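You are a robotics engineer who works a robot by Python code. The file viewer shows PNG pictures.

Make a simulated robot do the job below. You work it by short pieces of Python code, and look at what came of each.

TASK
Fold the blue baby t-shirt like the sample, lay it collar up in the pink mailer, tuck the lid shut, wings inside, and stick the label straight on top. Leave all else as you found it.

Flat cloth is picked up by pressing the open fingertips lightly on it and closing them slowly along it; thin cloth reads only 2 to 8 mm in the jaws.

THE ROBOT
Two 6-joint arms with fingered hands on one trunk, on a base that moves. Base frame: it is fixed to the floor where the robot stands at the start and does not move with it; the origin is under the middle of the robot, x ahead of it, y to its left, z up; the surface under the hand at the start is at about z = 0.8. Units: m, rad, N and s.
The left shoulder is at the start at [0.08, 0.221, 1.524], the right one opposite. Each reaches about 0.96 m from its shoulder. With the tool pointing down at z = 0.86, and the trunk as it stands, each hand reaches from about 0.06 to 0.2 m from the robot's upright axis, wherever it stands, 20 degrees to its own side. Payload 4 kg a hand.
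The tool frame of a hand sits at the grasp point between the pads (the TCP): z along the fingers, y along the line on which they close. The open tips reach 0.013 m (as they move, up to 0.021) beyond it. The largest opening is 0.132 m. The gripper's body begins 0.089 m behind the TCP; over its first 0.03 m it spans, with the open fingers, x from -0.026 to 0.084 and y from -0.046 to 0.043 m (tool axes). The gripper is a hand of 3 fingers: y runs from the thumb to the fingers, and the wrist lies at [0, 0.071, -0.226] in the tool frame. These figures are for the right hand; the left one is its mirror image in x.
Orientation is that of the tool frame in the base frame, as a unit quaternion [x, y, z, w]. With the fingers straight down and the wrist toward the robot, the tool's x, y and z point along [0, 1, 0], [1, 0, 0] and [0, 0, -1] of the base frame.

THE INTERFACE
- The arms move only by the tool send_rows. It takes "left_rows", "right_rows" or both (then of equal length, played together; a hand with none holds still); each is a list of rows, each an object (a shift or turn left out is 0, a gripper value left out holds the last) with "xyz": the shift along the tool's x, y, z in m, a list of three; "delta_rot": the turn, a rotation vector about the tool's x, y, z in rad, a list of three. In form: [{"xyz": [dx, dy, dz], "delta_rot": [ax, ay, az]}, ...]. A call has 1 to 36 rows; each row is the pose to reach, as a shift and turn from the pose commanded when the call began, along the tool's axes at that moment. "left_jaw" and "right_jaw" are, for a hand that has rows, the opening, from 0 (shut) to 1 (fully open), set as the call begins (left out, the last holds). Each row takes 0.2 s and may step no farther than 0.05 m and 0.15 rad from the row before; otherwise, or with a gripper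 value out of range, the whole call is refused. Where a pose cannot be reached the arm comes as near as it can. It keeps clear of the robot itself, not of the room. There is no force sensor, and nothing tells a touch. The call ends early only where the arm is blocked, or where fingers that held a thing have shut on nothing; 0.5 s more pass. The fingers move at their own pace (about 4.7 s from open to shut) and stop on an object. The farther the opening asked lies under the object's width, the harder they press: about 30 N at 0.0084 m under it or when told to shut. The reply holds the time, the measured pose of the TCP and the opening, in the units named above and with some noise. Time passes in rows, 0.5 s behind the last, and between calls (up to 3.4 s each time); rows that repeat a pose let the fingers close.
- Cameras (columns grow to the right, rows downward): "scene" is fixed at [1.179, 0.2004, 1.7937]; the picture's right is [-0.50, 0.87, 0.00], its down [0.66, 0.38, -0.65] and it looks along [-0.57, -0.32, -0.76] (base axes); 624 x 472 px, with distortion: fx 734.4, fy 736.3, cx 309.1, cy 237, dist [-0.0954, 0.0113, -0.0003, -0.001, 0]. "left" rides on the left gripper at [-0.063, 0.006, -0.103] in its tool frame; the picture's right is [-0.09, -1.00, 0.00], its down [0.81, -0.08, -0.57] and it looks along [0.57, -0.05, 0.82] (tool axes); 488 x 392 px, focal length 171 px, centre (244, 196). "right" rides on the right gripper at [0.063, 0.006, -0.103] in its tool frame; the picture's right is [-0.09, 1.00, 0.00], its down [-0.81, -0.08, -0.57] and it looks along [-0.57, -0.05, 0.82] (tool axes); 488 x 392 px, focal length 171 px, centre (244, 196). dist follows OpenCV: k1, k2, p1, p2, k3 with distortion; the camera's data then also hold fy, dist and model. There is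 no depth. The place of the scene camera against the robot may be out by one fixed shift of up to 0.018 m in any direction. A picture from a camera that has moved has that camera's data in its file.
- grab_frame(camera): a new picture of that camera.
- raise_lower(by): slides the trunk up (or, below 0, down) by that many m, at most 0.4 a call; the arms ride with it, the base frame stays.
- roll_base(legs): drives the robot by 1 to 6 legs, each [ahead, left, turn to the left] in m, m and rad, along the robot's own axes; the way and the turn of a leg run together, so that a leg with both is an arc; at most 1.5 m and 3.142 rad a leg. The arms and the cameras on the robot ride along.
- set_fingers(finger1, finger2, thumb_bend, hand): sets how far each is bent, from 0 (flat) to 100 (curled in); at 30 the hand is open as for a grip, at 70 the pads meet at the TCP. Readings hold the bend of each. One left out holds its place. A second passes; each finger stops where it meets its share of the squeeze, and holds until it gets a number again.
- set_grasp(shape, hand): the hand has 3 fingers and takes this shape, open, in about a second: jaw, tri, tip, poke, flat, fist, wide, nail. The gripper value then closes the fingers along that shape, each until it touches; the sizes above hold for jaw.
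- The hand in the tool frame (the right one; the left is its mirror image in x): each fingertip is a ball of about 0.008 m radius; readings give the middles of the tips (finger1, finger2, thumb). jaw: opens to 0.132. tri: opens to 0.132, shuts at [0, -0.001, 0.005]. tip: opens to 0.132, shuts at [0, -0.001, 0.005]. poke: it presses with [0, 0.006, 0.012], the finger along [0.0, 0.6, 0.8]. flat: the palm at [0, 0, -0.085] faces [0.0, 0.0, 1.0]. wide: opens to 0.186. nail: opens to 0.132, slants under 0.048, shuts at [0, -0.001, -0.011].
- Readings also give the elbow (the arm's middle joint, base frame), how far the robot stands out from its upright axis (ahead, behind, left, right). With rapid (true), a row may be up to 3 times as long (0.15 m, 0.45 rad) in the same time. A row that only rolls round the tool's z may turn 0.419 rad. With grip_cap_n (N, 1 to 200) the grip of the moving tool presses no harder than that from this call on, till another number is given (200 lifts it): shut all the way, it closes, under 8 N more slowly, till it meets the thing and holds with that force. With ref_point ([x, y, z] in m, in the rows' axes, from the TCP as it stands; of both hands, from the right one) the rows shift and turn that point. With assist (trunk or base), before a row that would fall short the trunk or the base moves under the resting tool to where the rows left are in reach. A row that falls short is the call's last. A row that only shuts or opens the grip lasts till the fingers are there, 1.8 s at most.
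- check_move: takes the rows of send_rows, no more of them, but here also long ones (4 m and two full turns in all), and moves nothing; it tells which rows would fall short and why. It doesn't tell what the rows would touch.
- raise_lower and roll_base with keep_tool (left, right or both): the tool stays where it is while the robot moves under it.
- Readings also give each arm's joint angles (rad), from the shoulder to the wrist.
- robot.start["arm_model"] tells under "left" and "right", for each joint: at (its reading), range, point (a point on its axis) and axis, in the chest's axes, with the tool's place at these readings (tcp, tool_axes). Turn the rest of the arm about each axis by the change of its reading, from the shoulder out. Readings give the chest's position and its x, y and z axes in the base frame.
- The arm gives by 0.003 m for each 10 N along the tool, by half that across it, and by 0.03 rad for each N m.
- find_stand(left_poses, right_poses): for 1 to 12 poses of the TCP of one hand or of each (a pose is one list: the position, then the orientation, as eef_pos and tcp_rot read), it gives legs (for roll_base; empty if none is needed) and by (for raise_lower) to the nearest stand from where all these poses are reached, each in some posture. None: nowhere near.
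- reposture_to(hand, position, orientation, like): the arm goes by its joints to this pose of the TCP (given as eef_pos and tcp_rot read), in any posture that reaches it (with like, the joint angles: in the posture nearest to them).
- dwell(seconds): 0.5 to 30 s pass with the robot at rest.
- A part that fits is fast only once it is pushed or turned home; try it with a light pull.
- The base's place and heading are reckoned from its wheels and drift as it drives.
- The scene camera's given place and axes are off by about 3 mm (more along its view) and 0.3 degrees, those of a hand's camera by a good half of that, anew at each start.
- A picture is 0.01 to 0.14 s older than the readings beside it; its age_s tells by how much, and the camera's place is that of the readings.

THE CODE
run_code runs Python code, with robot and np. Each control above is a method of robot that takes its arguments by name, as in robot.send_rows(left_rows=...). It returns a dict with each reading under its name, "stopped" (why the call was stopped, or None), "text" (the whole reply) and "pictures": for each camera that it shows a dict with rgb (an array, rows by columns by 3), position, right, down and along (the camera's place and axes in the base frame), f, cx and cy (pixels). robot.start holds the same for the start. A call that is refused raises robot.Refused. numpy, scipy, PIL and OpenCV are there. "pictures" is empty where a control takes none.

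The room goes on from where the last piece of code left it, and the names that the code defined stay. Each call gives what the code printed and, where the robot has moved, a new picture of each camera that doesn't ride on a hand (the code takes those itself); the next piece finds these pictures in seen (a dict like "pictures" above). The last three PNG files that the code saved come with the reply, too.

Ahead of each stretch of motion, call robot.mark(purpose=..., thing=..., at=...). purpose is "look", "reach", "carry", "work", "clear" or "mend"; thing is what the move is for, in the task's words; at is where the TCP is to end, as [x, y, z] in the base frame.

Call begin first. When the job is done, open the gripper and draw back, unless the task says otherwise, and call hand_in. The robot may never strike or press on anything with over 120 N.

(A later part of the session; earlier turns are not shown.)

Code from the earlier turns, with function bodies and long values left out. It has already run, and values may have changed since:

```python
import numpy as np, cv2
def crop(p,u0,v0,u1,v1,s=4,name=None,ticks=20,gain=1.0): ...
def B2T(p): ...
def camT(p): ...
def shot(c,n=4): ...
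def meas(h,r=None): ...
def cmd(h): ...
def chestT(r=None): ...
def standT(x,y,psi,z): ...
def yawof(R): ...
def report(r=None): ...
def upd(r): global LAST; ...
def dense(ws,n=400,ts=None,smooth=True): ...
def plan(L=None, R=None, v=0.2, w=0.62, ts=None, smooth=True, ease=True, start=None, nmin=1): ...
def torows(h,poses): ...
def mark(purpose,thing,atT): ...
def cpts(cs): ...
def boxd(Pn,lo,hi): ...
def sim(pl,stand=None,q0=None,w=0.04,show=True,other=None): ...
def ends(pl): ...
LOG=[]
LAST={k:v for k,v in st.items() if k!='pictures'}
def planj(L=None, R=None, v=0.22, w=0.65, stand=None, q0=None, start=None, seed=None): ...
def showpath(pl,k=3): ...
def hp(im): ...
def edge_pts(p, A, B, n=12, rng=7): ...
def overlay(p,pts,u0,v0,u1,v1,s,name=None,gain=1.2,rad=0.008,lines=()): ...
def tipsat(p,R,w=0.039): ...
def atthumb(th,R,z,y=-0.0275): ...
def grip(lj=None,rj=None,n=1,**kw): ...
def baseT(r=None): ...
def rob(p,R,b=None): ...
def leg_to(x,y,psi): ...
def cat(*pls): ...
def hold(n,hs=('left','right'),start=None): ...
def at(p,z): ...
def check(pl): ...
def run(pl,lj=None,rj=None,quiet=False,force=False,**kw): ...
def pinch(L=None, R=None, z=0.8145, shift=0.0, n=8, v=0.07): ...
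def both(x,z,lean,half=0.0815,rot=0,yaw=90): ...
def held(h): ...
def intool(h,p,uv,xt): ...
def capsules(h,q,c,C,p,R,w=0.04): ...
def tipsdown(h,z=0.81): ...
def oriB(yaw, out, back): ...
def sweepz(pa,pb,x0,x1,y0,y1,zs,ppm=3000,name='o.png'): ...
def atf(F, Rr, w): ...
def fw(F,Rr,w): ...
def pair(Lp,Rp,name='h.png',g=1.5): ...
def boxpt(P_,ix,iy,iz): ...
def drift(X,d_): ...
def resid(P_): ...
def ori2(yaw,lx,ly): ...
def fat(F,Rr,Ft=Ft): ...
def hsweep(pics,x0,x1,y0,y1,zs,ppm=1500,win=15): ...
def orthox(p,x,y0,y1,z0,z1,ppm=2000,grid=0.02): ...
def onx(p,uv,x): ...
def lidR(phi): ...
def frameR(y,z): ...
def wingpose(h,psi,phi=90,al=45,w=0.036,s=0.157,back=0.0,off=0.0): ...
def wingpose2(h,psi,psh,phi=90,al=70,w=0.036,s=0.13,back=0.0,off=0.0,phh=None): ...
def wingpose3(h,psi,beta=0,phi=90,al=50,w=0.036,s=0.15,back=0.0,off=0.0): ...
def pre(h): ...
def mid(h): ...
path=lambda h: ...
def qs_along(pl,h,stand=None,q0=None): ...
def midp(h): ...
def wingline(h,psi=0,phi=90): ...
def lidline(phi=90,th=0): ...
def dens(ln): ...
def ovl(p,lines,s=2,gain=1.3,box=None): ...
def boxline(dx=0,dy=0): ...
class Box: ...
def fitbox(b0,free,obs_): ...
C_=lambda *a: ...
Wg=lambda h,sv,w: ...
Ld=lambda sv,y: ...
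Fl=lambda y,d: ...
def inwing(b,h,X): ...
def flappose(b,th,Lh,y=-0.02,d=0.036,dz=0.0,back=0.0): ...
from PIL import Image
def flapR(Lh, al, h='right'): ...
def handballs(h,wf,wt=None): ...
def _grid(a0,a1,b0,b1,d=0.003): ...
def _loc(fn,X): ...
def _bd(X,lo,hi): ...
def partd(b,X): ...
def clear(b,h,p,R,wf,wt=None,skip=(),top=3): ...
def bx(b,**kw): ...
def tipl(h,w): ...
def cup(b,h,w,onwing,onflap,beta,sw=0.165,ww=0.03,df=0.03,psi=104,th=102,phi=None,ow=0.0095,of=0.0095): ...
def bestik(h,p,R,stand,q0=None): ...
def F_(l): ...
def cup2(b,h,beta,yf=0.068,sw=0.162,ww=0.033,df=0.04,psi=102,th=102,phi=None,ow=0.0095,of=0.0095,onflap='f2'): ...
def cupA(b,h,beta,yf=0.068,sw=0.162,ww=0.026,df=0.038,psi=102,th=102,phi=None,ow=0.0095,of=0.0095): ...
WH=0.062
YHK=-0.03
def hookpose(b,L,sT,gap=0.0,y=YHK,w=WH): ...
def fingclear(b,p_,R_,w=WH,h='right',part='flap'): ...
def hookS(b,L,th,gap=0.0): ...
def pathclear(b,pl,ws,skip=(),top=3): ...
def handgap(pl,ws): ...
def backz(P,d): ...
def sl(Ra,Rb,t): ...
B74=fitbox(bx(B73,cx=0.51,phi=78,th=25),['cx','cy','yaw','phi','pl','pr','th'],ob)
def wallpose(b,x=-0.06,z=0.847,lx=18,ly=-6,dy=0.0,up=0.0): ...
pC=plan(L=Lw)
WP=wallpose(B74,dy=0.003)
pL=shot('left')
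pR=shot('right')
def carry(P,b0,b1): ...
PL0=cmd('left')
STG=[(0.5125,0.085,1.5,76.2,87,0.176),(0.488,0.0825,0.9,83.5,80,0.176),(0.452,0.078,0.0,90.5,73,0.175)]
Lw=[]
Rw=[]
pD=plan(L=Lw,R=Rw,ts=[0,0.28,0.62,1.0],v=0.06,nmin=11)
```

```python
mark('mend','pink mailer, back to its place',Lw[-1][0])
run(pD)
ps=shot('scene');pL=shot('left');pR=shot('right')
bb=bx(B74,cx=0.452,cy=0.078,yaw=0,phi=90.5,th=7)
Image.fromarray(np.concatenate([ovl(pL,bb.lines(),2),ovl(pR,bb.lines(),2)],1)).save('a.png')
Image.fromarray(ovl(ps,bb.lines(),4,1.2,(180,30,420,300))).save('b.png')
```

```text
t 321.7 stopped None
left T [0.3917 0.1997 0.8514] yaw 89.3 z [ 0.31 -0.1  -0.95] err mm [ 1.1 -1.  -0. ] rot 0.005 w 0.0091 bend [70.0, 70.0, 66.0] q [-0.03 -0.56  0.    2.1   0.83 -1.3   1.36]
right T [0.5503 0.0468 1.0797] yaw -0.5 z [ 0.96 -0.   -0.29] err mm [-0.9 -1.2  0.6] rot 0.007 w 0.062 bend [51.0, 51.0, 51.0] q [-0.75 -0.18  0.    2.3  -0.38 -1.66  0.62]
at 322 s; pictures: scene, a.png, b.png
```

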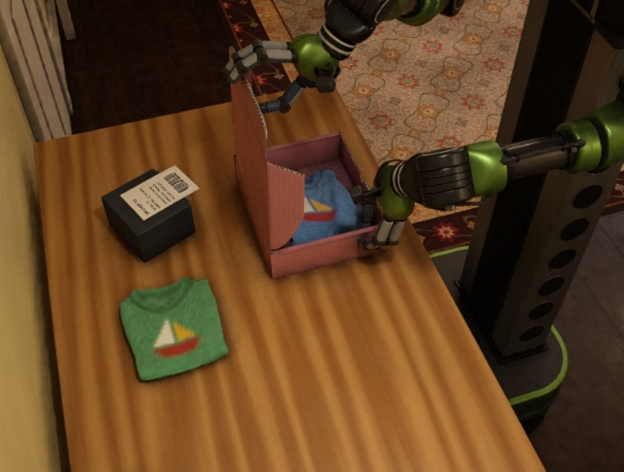

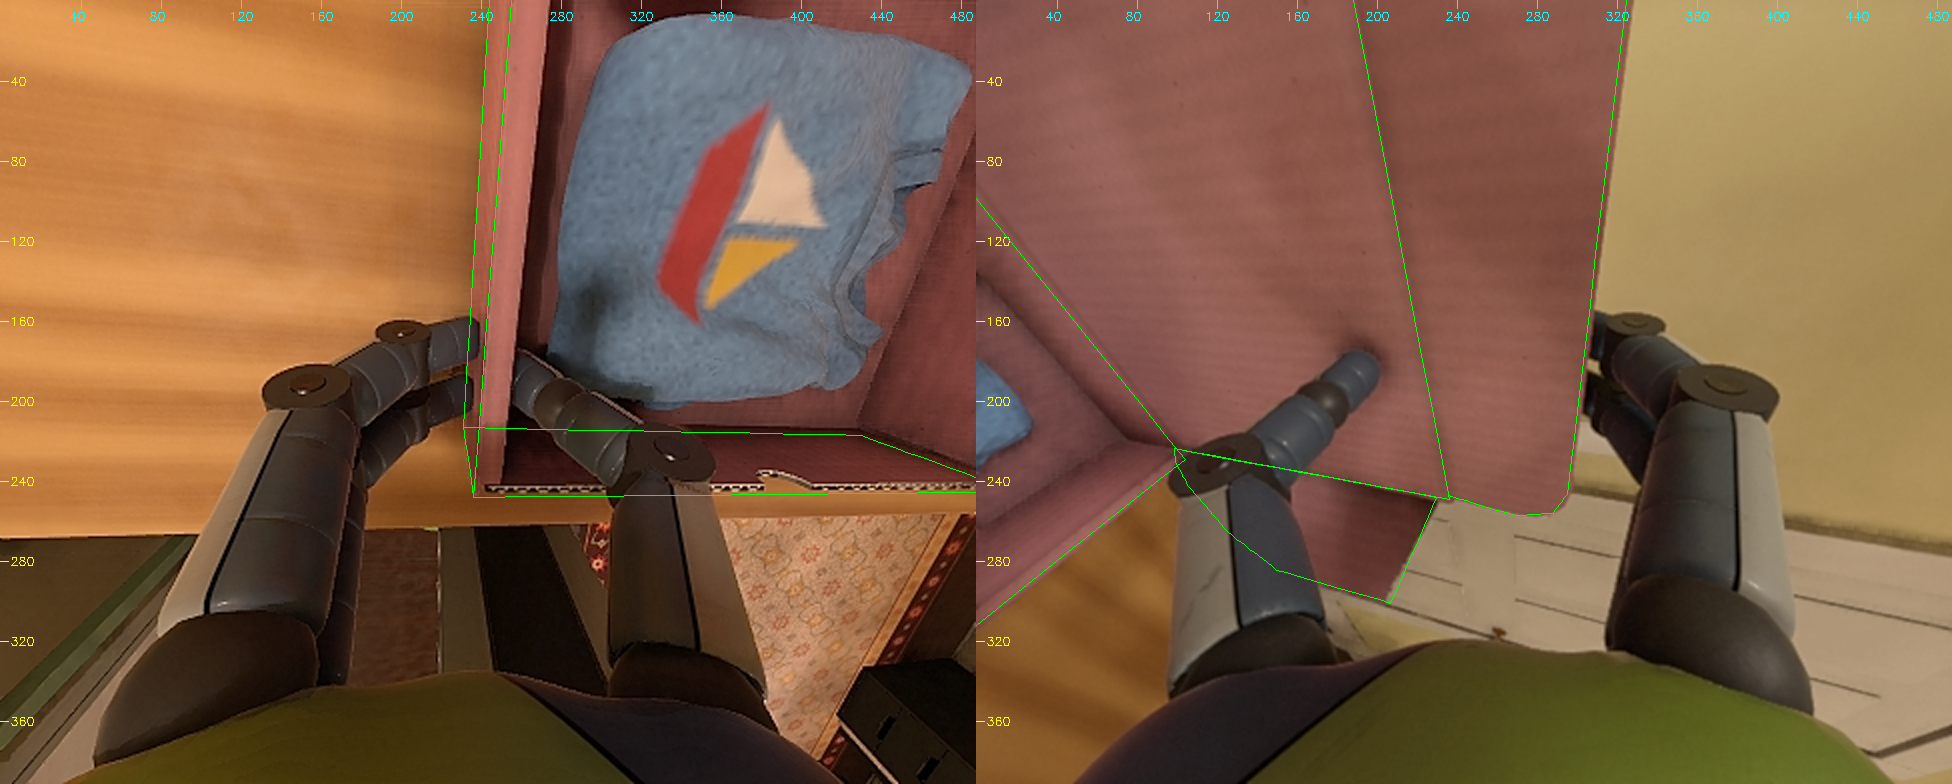

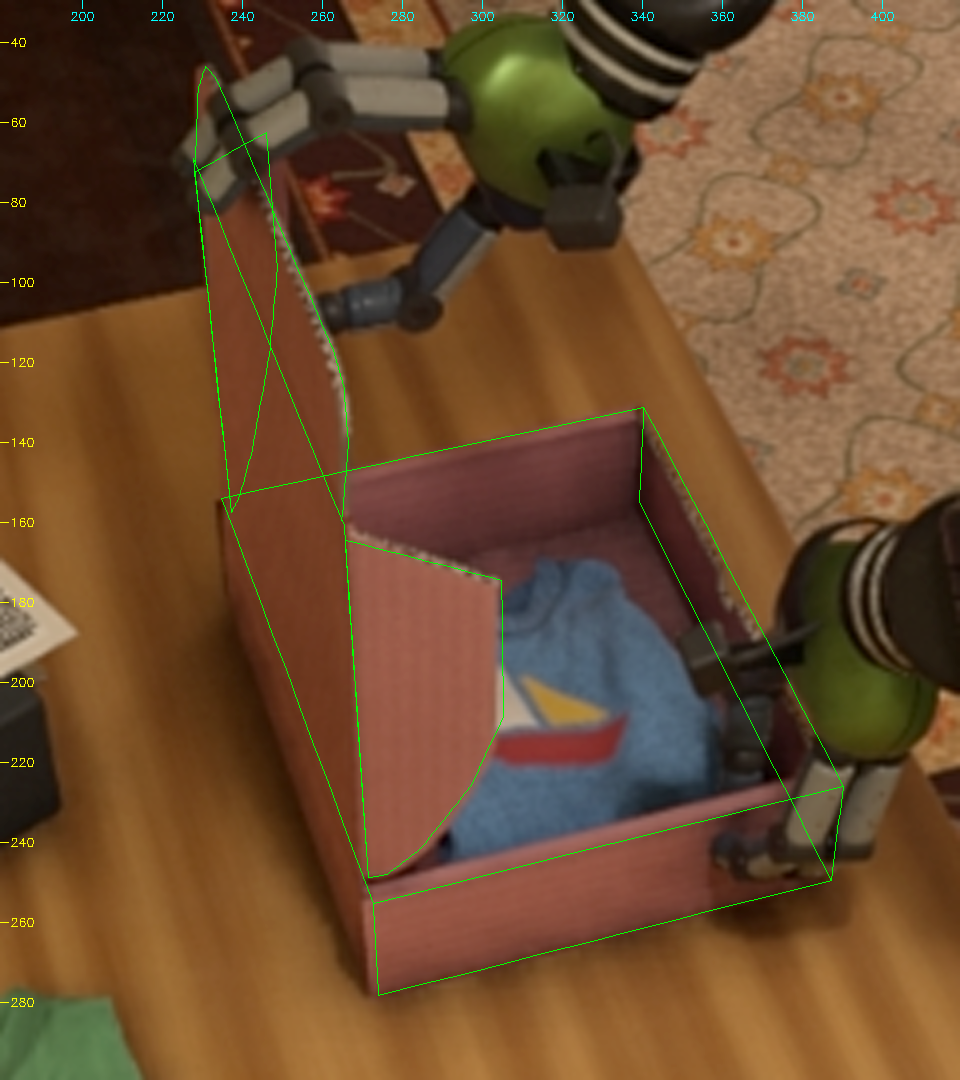

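```python
B75=bx(B74,cx=0.4532,cy=0.0765,yaw=0.3,phi=91,th=5)
def hookS(b,L,th,gap=0.0,y=YHK):
    bb=bx(b,th=th);s=0.23
    Cc,r,nm=handballs('right',WH);m=np.array([n_[0]=='f' for n_ in nm]);ex=np.array([0 if n_.endswith('tip') else 0.003 for n_ in nm])[m]
    while s>0.05:
        p_,R_=hookpose(b,L,s,gap);d=(partd(bb,(p_+R_.apply(Cc))[m])['flap']-r[m]+ex).min()
        if d<0.0002: return s
        s-=max(d*0.6,0.0002)
SCH=[(20,78,0),(30,85,0),(45,95,0),(60,103,0.0),(75,108,0.001),(90,111,0.002),(105,112,0.002),(122,112,0.001)]
HK=[]
for th,L,g in SCH:
    s=hookS(B75,L,th,g);HK.append(hookpose(B75,L,s,g));print(th,round(s,4),HK[-1][0].round(4))
pl_,Rl_=cmd('left');PLd=(pl_+[0,0,-0.002],Rl_)
pE=plan(R=HK[:4],w=0.4);n=len(pE['right'])
pE['left']=[(pl_+[0,0,-0.001],Rl_)]+[PLd]*(n-1)
mark('work','tuck flap of the mailer lid',HK[3][0])
run(pE)
ps=shot('scene');pL=shot('left');pR=shot('right')
bb=bx(B75,th=60)
Image.fromarray(np.concatenate([ovl(pL,bb.lines(),2),ovl(pR,bb.lines(),2)],1)).save('a.png')
Image.fromarray(ovl(ps,bb.lines(),4,1.2,(180,30,420,300))).save('b.png')
```

```text
20 0.1677 [0.552  0.047  1.0723]
30 0.1652 [0.547 0.047 1.07 ]
45 0.1607 [0.54   0.047  1.0648]
60 0.154 [0.5345 0.0469 1.0566]
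75 0.1436 [0.53   0.0469 1.045 ]
90 0.1329 [0.5269 0.0469 1.0335]
105 0.1227 [0.5261 0.0469 1.0229]
122 0.1099 [0.5269 0.0469 1.0101]
t 323.8 stopped None
left T [0.3908 0.1995 0.8499] yaw 89.3 z [ 0.31 -0.1  -0.95] err mm [ 0.2 -1.2  0.5] rot 0.005 w 0.0091 bend [70.0, 70.0, 66.0] q [-0.03 -0.56  0.    2.09  0.83 -1.29  1.35]
right T [0.5332 0.0463 1.0596] yaw 179.8 z [0.98 0.   0.22] err mm [-1.3 -0.6  3. ] rot 0.005 w 0.0625 bend [52.0, 52.0, 51.0] q [-0.9  -0.37  0.    2.05 -0.94 -1.04  1.12]
at 324 s; pictures: scene, a.png, b.png
```

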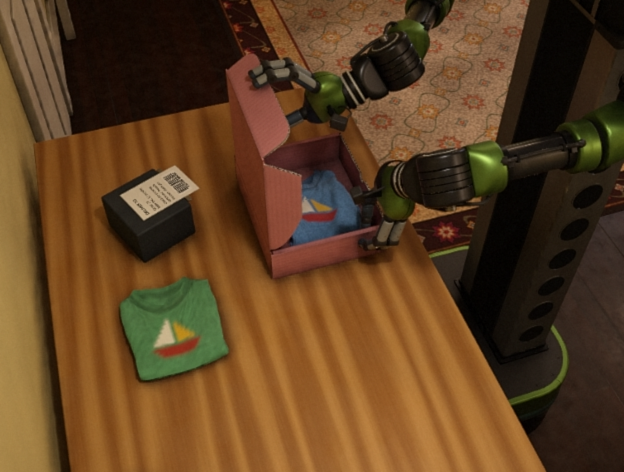

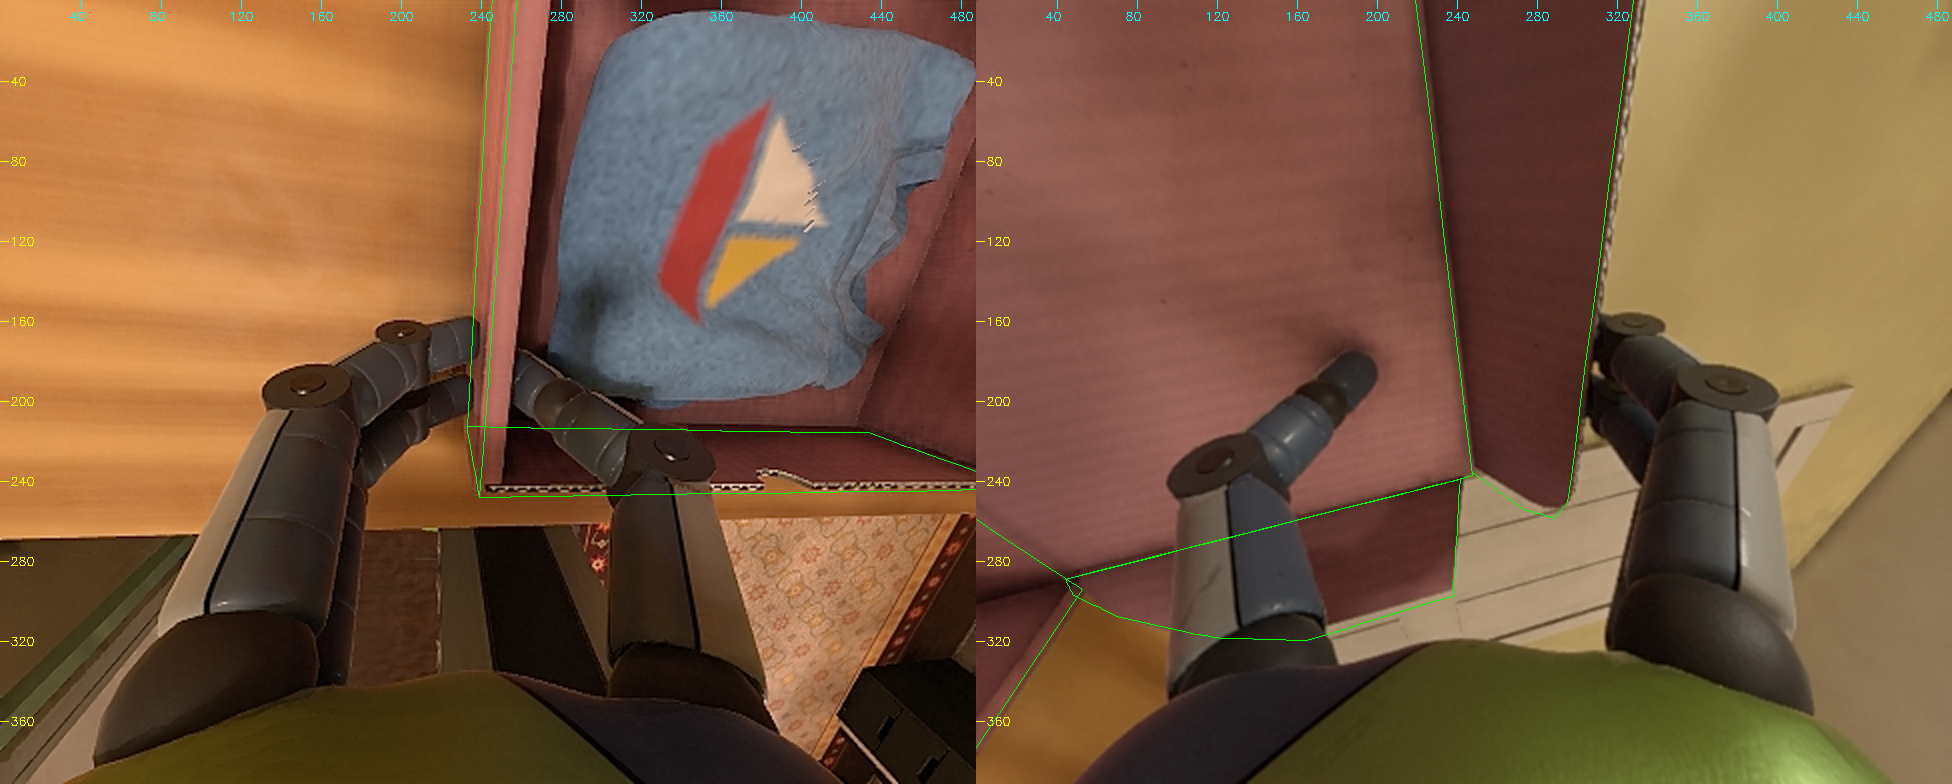

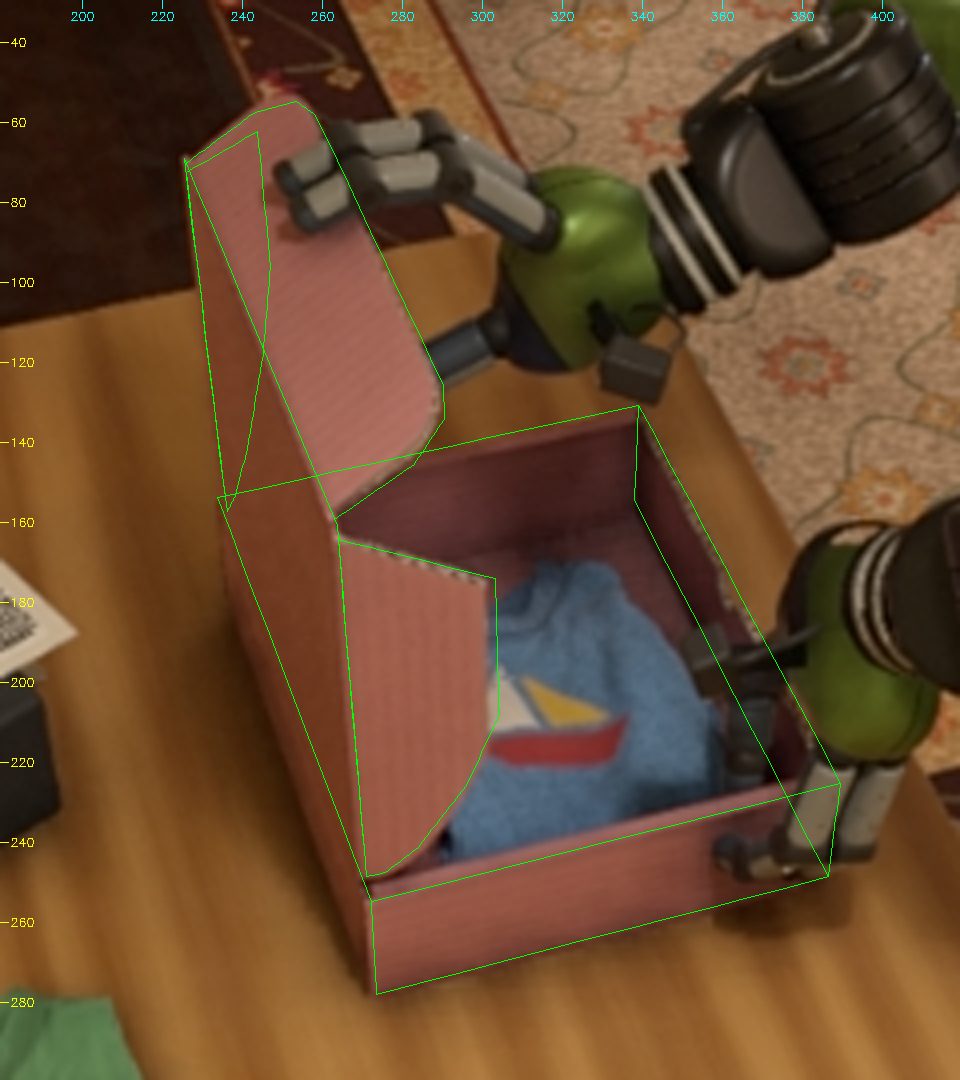

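```python
r=upd(robot.grab_frame(camera='right'));report();print(chestT()[0],LAST['right_fingertips'])
for p_ in LOG[-14:]:
    try: print(p_['time'] if 'time' in p_ else '',B2T(p_['right_eef_pos']).round(4),np.round(np.array(p_['right_fingertips'])[:,1],4))
    except Exception as e: print(e)
```

```text
t None stopped None
Traceback (most recent call last):
  File "code177", line 1, in <module>
    r=upd(robot.grab_frame(camera='right'));report();print(chestT()[0],LAST['right_fingertips'])
                                            ~~~~~~^^
KeyError: 'left_eef_pos'
at 324 s; pictures: none, as the robot has not moved
```

```python
print(LAST.keys(),len(LOG),type(LOG[-1]))
good=[x for x in LOG if 'left_eef_pos' in x]
LAST=good[-1];LOG[:]=good
report();print(chestT()[0],LAST['right_fingertips'])
for p_ in LOG[-8:]: print([p_[k] for k in p_ if k.startswith('time') or k=='t'],B2T(p_['right_eef_pos']).round(4),np.round(np.array(p_['right_fingertips'])[:,1],4),chestT(p_)[0].round(4))
pR2=shot('right');print(np.array(pR2['position']).round(4),np.array(pR['position']).round(4),(meas('right')[0]+meas('right')[1].apply([0.063,0.006,-0.103])).round(4),(cmd('right')[0]+cmd('right')[1].apply([0.063,0.006,-0.103])).round(4))
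```

```text
dict_keys(['stopped', 'text', 'taken']) 112 <class 'dict'>
t 323.8 stopped None
left T [0.3908 0.1995 0.8499] yaw 89.3 z [ 0.31 -0.1  -0.95] err mm [ 0.2 -1.2  0.5] rot 0.005 w 0.0091 bend [70.0, 70.0, 66.0] q [-0.03 -0.56  0.    2.09  0.83 -1.29  1.35]
right T [0.5332 0.0463 1.0596] yaw 179.8 z [0.98 0.   0.22] err mm [-1.3 -0.6  3. ] rot 0.005 w 0.0625 bend [52.0, 52.0, 51.0] q [-0.9  -0.37  0.    2.05 -0.94 -1.04  1.12]
[0.06705439 0.07750961 1.4448    ] [[0.0123, 0.0379, 0.0053], [-0.0114, 0.0383, 0.0052], [0.0, -0.0411, 0.0043]]
[304.8] [ 0.5211 -0.0423  1.0204] [ 0.0385  0.039  -0.0401] [0.0681 0.0772 1.4448]
[309.3] [0.5266 0.0541 1.1042] [ 0.0385  0.039  -0.0401] [0.0695 0.078  1.4448]
[312.4] [0.5565 0.055  1.0682] [ 0.04    0.0398 -0.0407] [0.0692 0.0778 1.4448]
[315.6] [0.5565 0.0545 1.0689] [ 0.039   0.0387 -0.0391] [0.0683 0.0775 1.4448]
[316.6] [0.5563 0.0545 1.069 ] [ 0.039   0.0387 -0.0391] [0.068  0.0775 1.4449]
[318.9] [0.5565 0.0544 1.0689] [ 0.039   0.0387 -0.0411] [0.0683 0.0774 1.4448]
[321.7] [0.5503 0.0468 1.0797] [ 0.039   0.0386 -0.0404] [0.0681 0.0777 1.4448]
[323.8] [0.5332 0.0463 1.0596] [ 0.0379  0.0383 -0.0411] [0.0671 0.0775 1.4448]
[0.4318 0.1091 1.0424] [0.4318 0.1091 1.0424] [0.4313 0.1091 1.0426] [0.4324 0.1094 1.0393]
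at 324 s; pictures: none, as the robot has not moved
```

```python
pF=plan(R=HK[4:6],w=0.4,v=0.04)
run(pF)
ps=shot('scene');pR=shot('right')
bb=bx(B75,th=90)
Image.fromarray(ovl(pR,bb.lines(),2)).save('a.png')
Image.fromarray(ovl(ps,bb.lines(),4,1.2,(180,30,420,300))).save('b.png')
print(LAST['right_fingertips'])
```

```text
t 325.5 stopped None
left T [0.3909 0.1994 0.8499] yaw 89.3 z [ 0.31 -0.1  -0.95] err mm [ 0.3 -1.3  0.5] rot 0.005 w 0.0091 bend [70.0, 70.0, 66.0] q [-0.03 -0.56  0.    2.09  0.83 -1.29  1.35]
right T [0.5256 0.0466 1.0366] yaw -179.3 z [0.93 0.   0.36] err mm [-1.3 -0.3  3.1] rot 0.004 w 0.0633 bend [50.0, 50.0, 51.0] q [-0.93 -0.37  0.    1.88 -1.2  -0.94  1.4 ]
[[0.0124, 0.0404, 0.0061], [-0.0127, 0.0409, 0.0062], [-0.0008, -0.0405, 0.0041]]
at 325 s; pictures: scene, a.png, b.png
```

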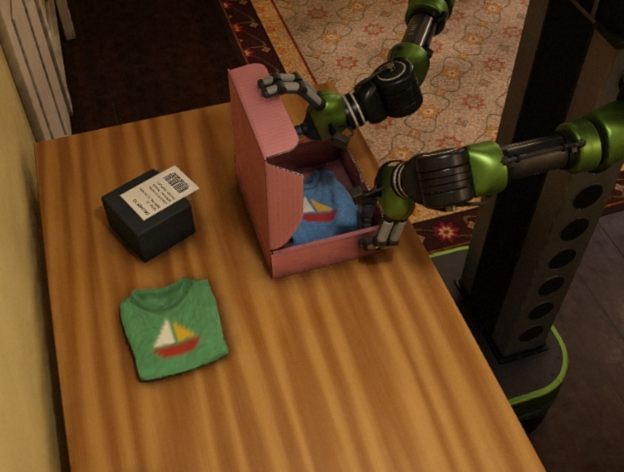

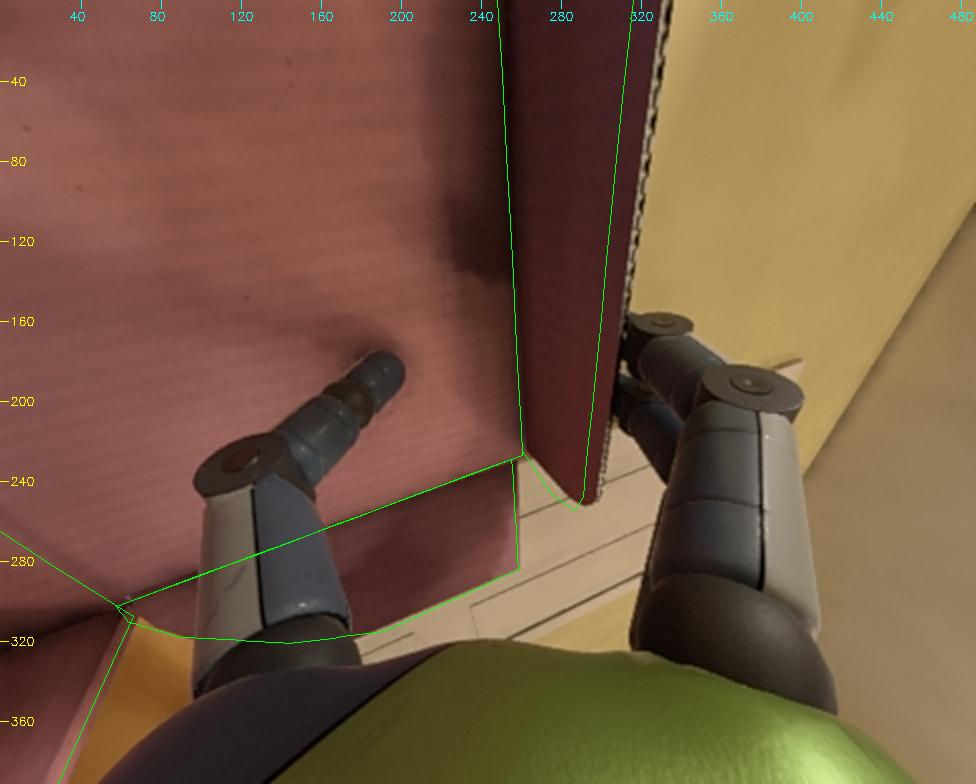

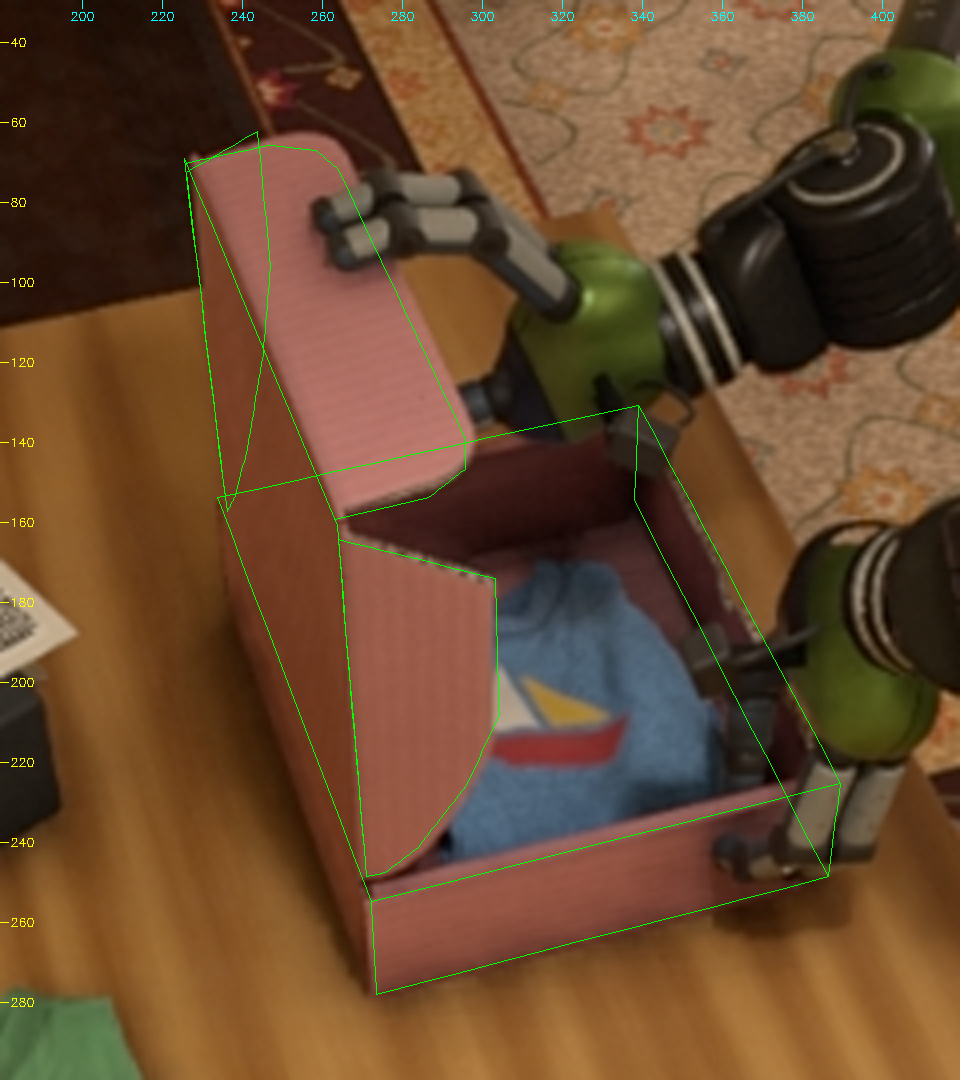

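```python
s=hookS(B75,112,128,0.002);HKe=hookpose(B75,112,s,0.002);print(s,HKe[0])
pF=plan(R=[HK[6],HKe],w=0.4,v=0.04)
run(pF)
ps=shot('scene');pR=shot('right')
bb=bx(B75,th=120)
Image.fromarray(ovl(pR,bb.lines(),2)).save('a.png')
Image.fromarray(ovl(ps,bb.lines(),4,1.2,(180,30,420,300))).save('b.png')
print(LAST['right_fingertips'])
```

```text
0.10364144917794424 [0.52578819 0.04687966 1.00384037]
t 327.1 stopped None
left T [0.3909 0.1994 0.8499] yaw 89.3 z [ 0.31 -0.1  -0.95] err mm [ 0.3 -1.3  0.5] rot 0.005 w 0.0091 bend [70.0, 70.0, 66.0] q [-0.03 -0.56  0.    2.09  0.83 -1.29  1.35]
right T [0.5247 0.0467 1.0062] yaw -179.7 z [0.93 0.   0.37] err mm [-1.1 -0.1  2.4] rot 0.001 w 0.0619 bend [52.0, 52.0, 51.0] q [-0.93 -0.35  0.    1.76 -1.3  -0.9   1.53]
[[0.0114, 0.0377, 0.005], [-0.0121, 0.0384, 0.005], [-0.0001, -0.0418, 0.0031]]
at 327 s; pictures: scene, a.png, b.png
```

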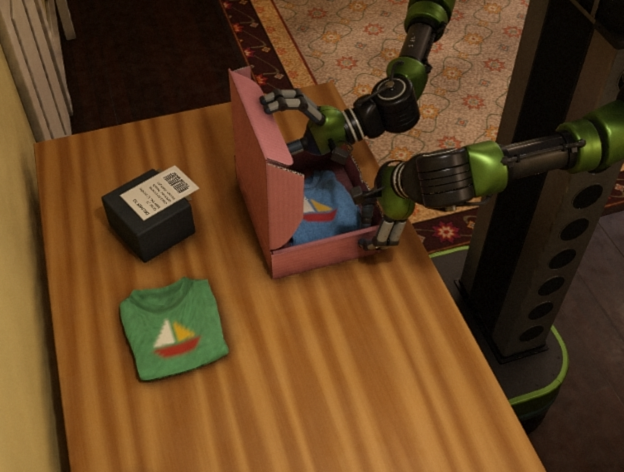

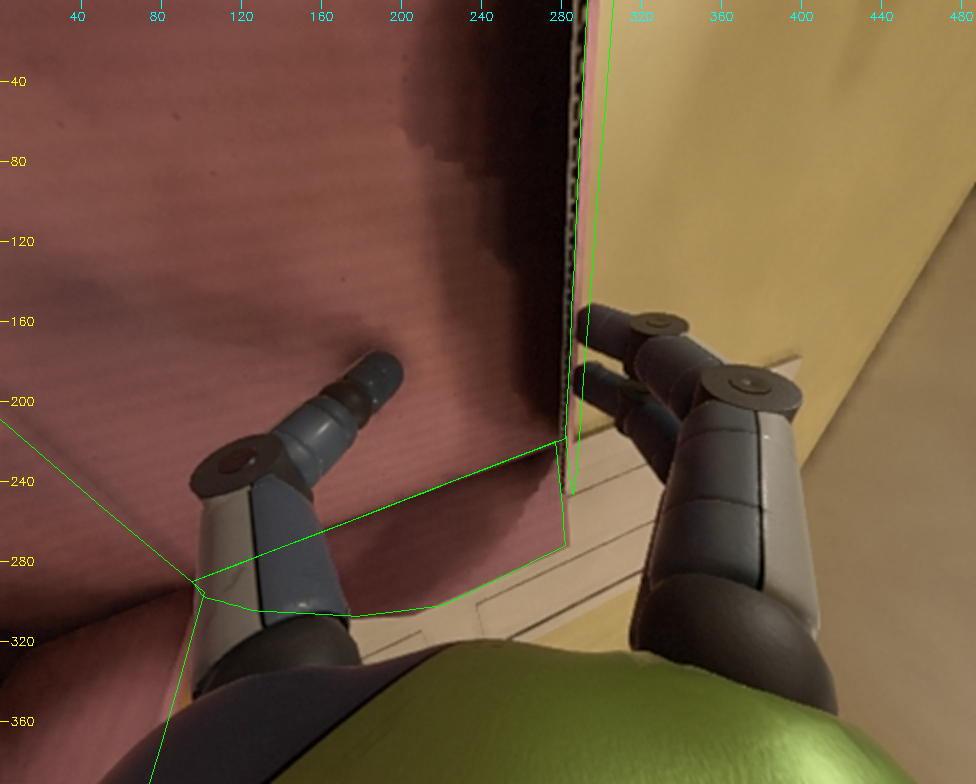

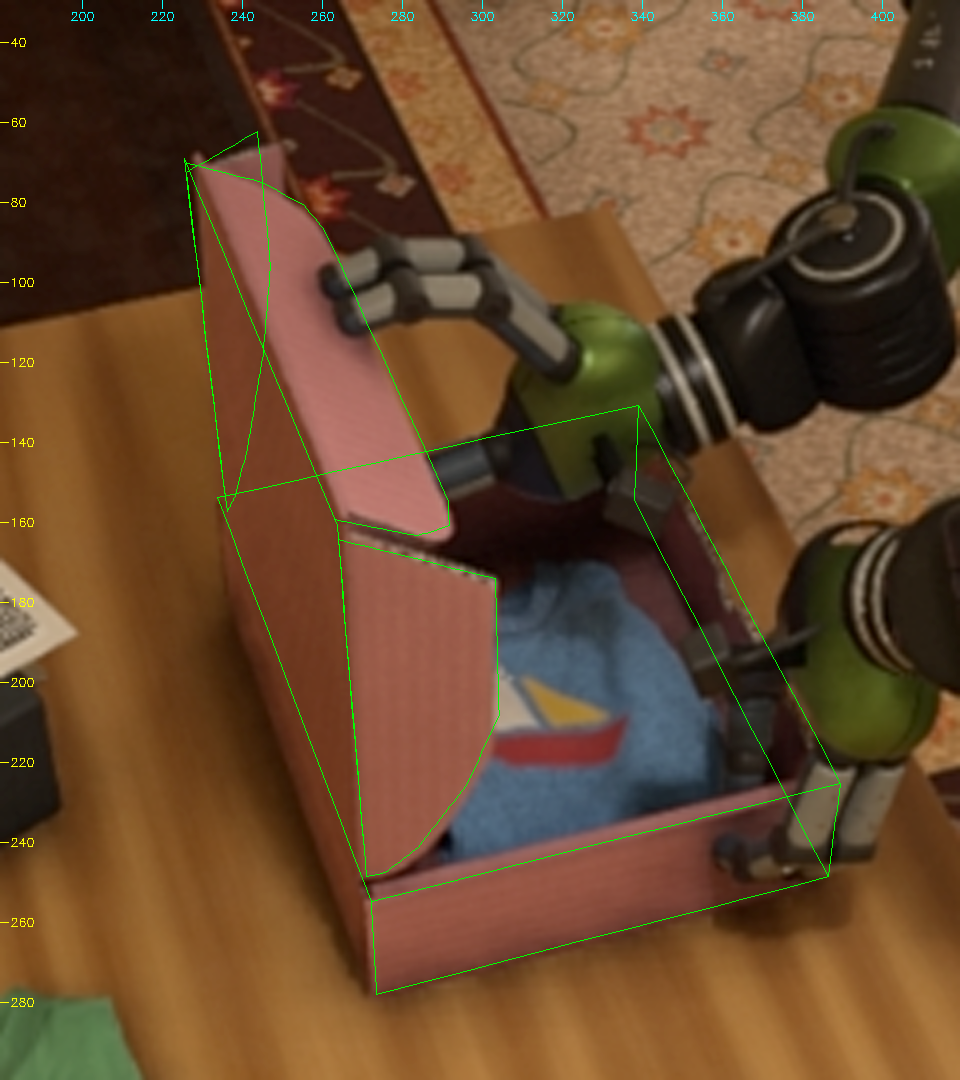

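```python
Rw=[hookpose(B75,109,0.135,0.007),hookpose(B75,98,0.168,0.04)]
pG=plan(R=Rw,v=0.09);print(len(pG['right']))
mark('clear','tuck flap of the mailer lid',Rw[-1][0])
run(pG)
ps=shot('scene');pR=shot('right');pL=shot('left')
bb=bx(B75,th=70)
Image.fromarray(ovl(pR,bb.lines(),3)).save('a.png')
Image.fromarray(np.ascontiguousarray(crop(ps,210,30,400,290,5,None,ticks=10,gain=1.2))).save('b.png')
print(LAST['right_fingertips'])
```

```text
6
t 329.6 stopped None
left T [0.3911 0.1995 0.8499] yaw 89.3 z [ 0.31 -0.1  -0.95] err mm [ 0.5 -1.2  0.5] rot 0.005 w 0.0091 bend [70.0, 70.0, 66.0] q [-0.03 -0.56  0.    2.09  0.83 -1.29  1.35]
right T [0.4981 0.0459 1.0727] yaw -179.9 z [0.99 0.01 0.14] err mm [-0.  -0.8  0.3] rot 0.005 w 0.0618 bend [51.0, 52.0, 51.0] q [-1.01 -0.43  0.    2.18 -0.88 -1.21  1.09]
[[0.0118, 0.0386, 0.0048], [-0.0121, 0.0384, 0.005], [0.0005, -0.04, 0.0037]]
at 330 s; pictures: scene, a.png, b.png
```

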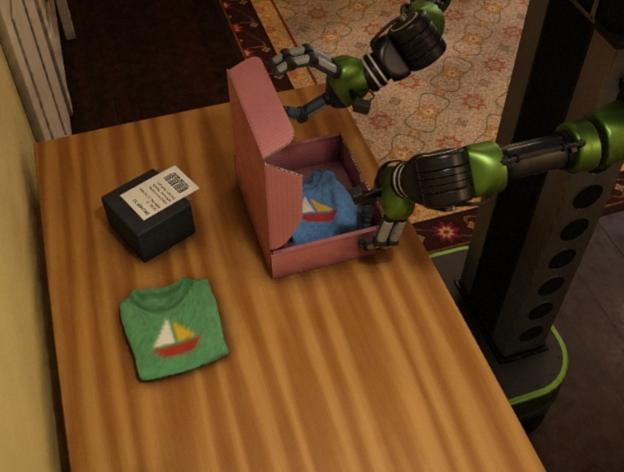

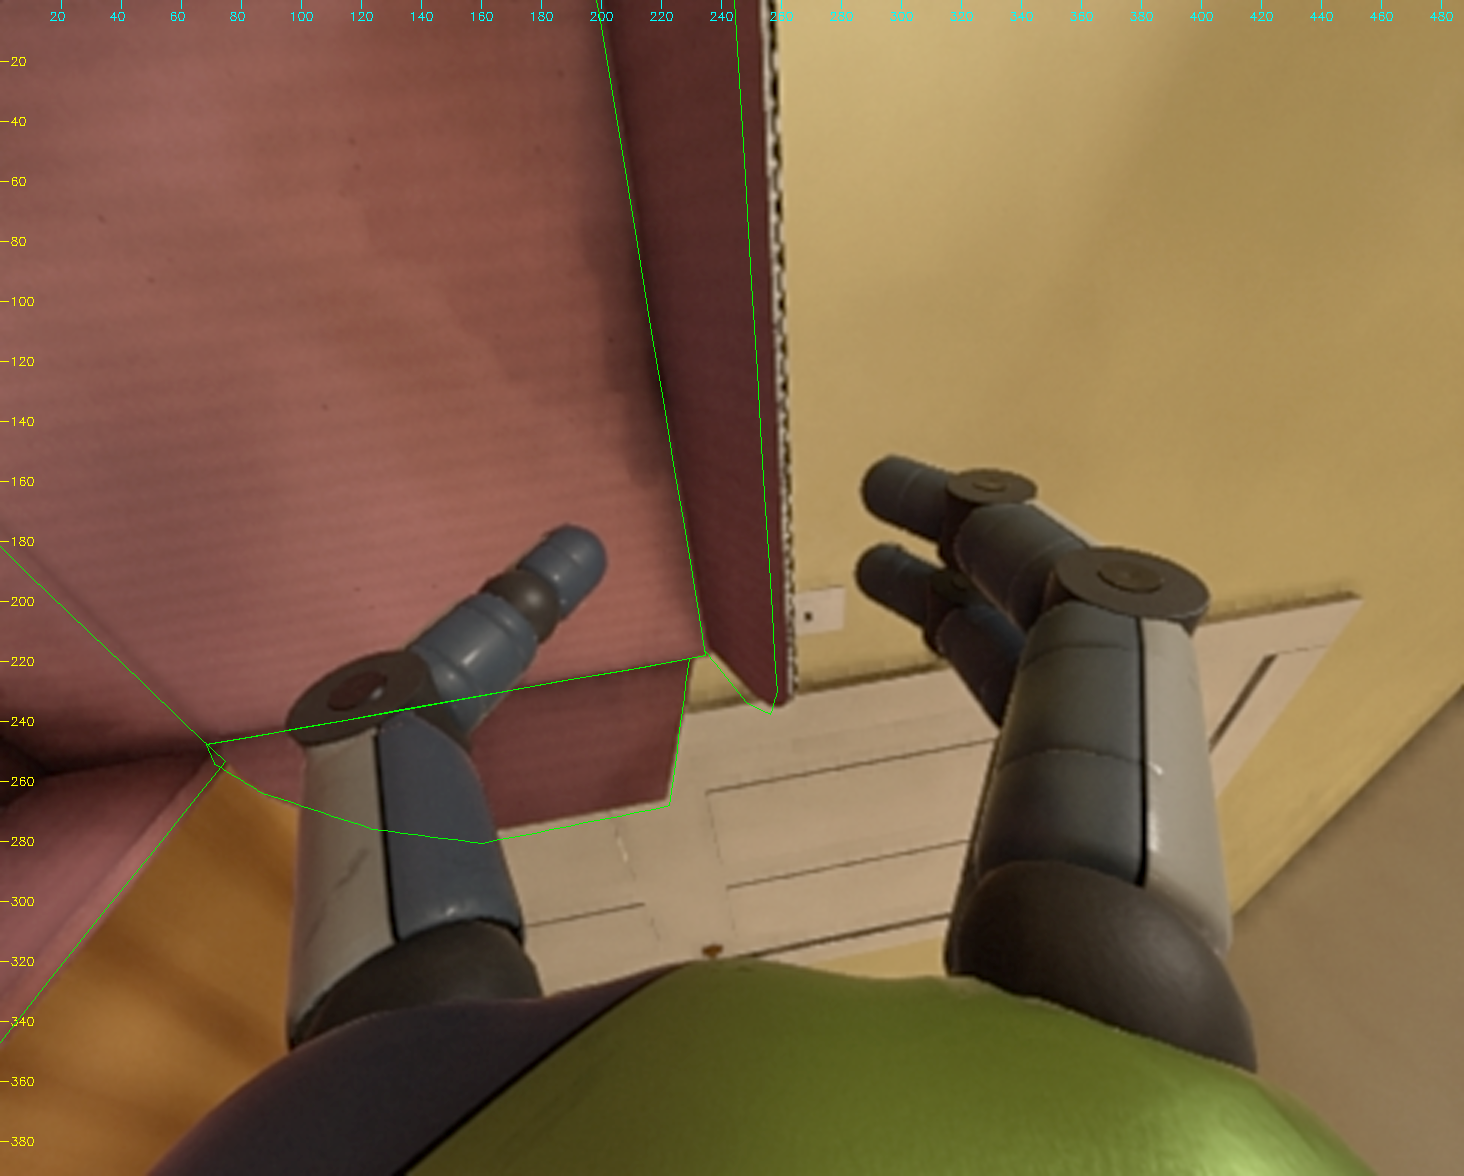

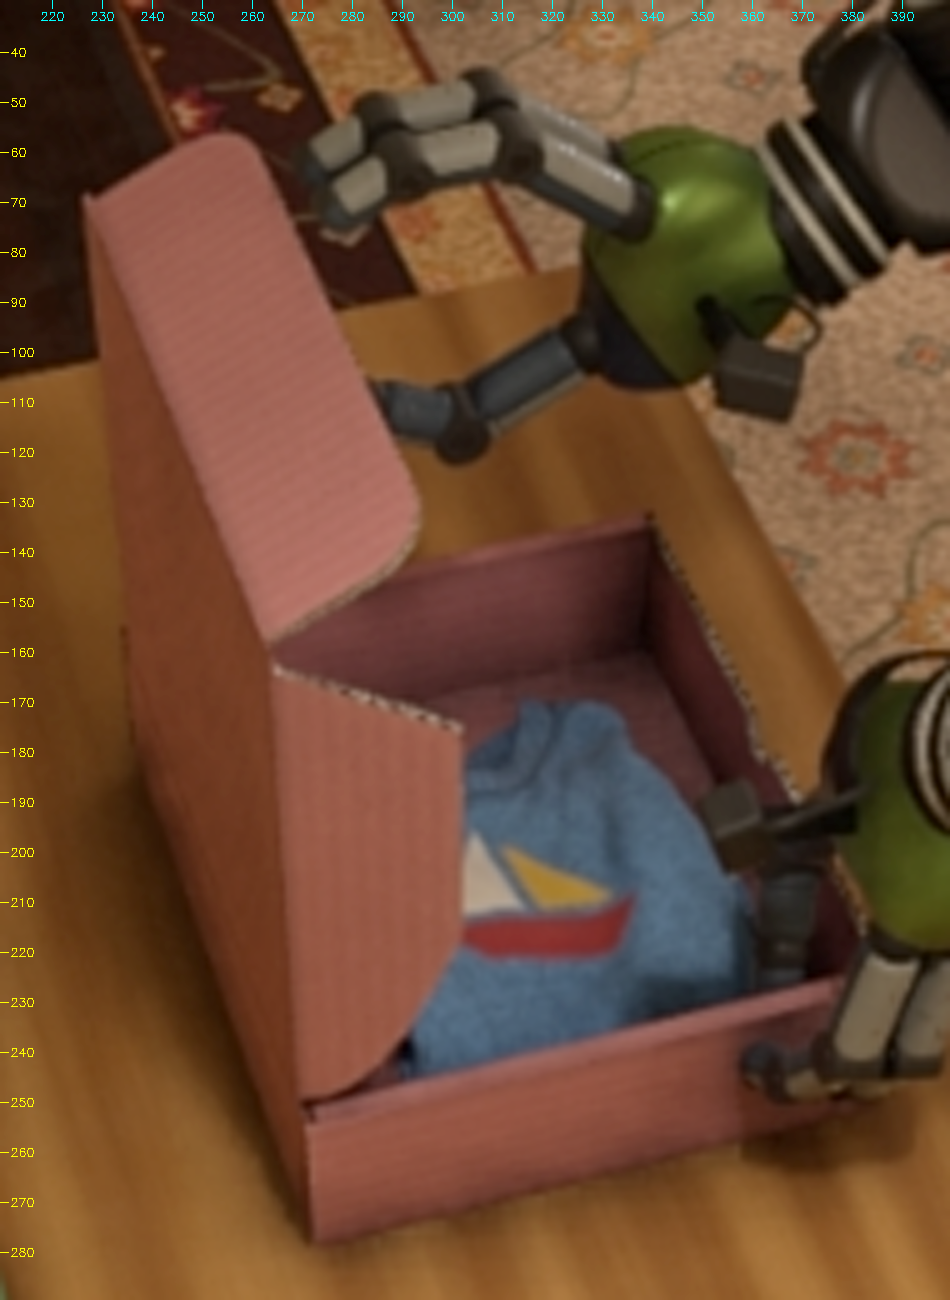

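```python
Image.fromarray(np.ascontiguousarray(crop(pR,200,195,290,285,10,None,ticks=5,gain=1.5))).save('a.png')
ob=[(ps,C_(1,1,1),(270.5,254.3)),(ps,C_(1,1,0),(272.5,278.3)),(ps,C_(0,0,1),(339.8,131.7)),(ps,C_(1,0,1),(233.5,154.3)),
(ps,Wg('left',0.173,0.056),(302,174.5)),(ps,Wg('left',0.19,0),(264.5,163.5)),(ps,Ld(0.197,-0.113),(226.5,68.5)),
(pR,Ld(0.197,-0.113),(235,218)),(pR,Wg('right',0.19,0),(230.5,219)),(pR,Wg('right',0.173,0.056),(222.5,266.3)),(pR,Fl(-0.085,0.057),(263.5,227.5)),(ps,Fl(0.085,0.057),(292.5,127.5)),(pR,C_(1,0,1),(74.5,254.5))]
B76=fitbox(bx(B75,th=65),['cx','cy','yaw','phi','pl','pr','th'],ob)
Image.fromarray(ovl(pR,B76.lines(),3)).save('b.png')
Image.fromarray(ovl(ps,B76.lines(),5,1.2,(210,30,400,290))).save('c.png')
```

```text
{'cx': 0.4543, 'cy': 0.077, 'yaw': -0.1887, 'phi': 90.4732, 'pl': 68.0752, 'pr': 32.6074, 'th': 64.1995} [ 0.5  0.7 -0.2 -0.1 -0.4 -0.5  0.3 -0.5  0.9  0.1 -0.7  0.8  0.1  0.3 -0.   0.6 -0.6  0.6  0.3  0.   0.   0.6 -0.6  0.1  0.2 -0.5]
at 330 s; pictures: a.png, b.png, c.png
```

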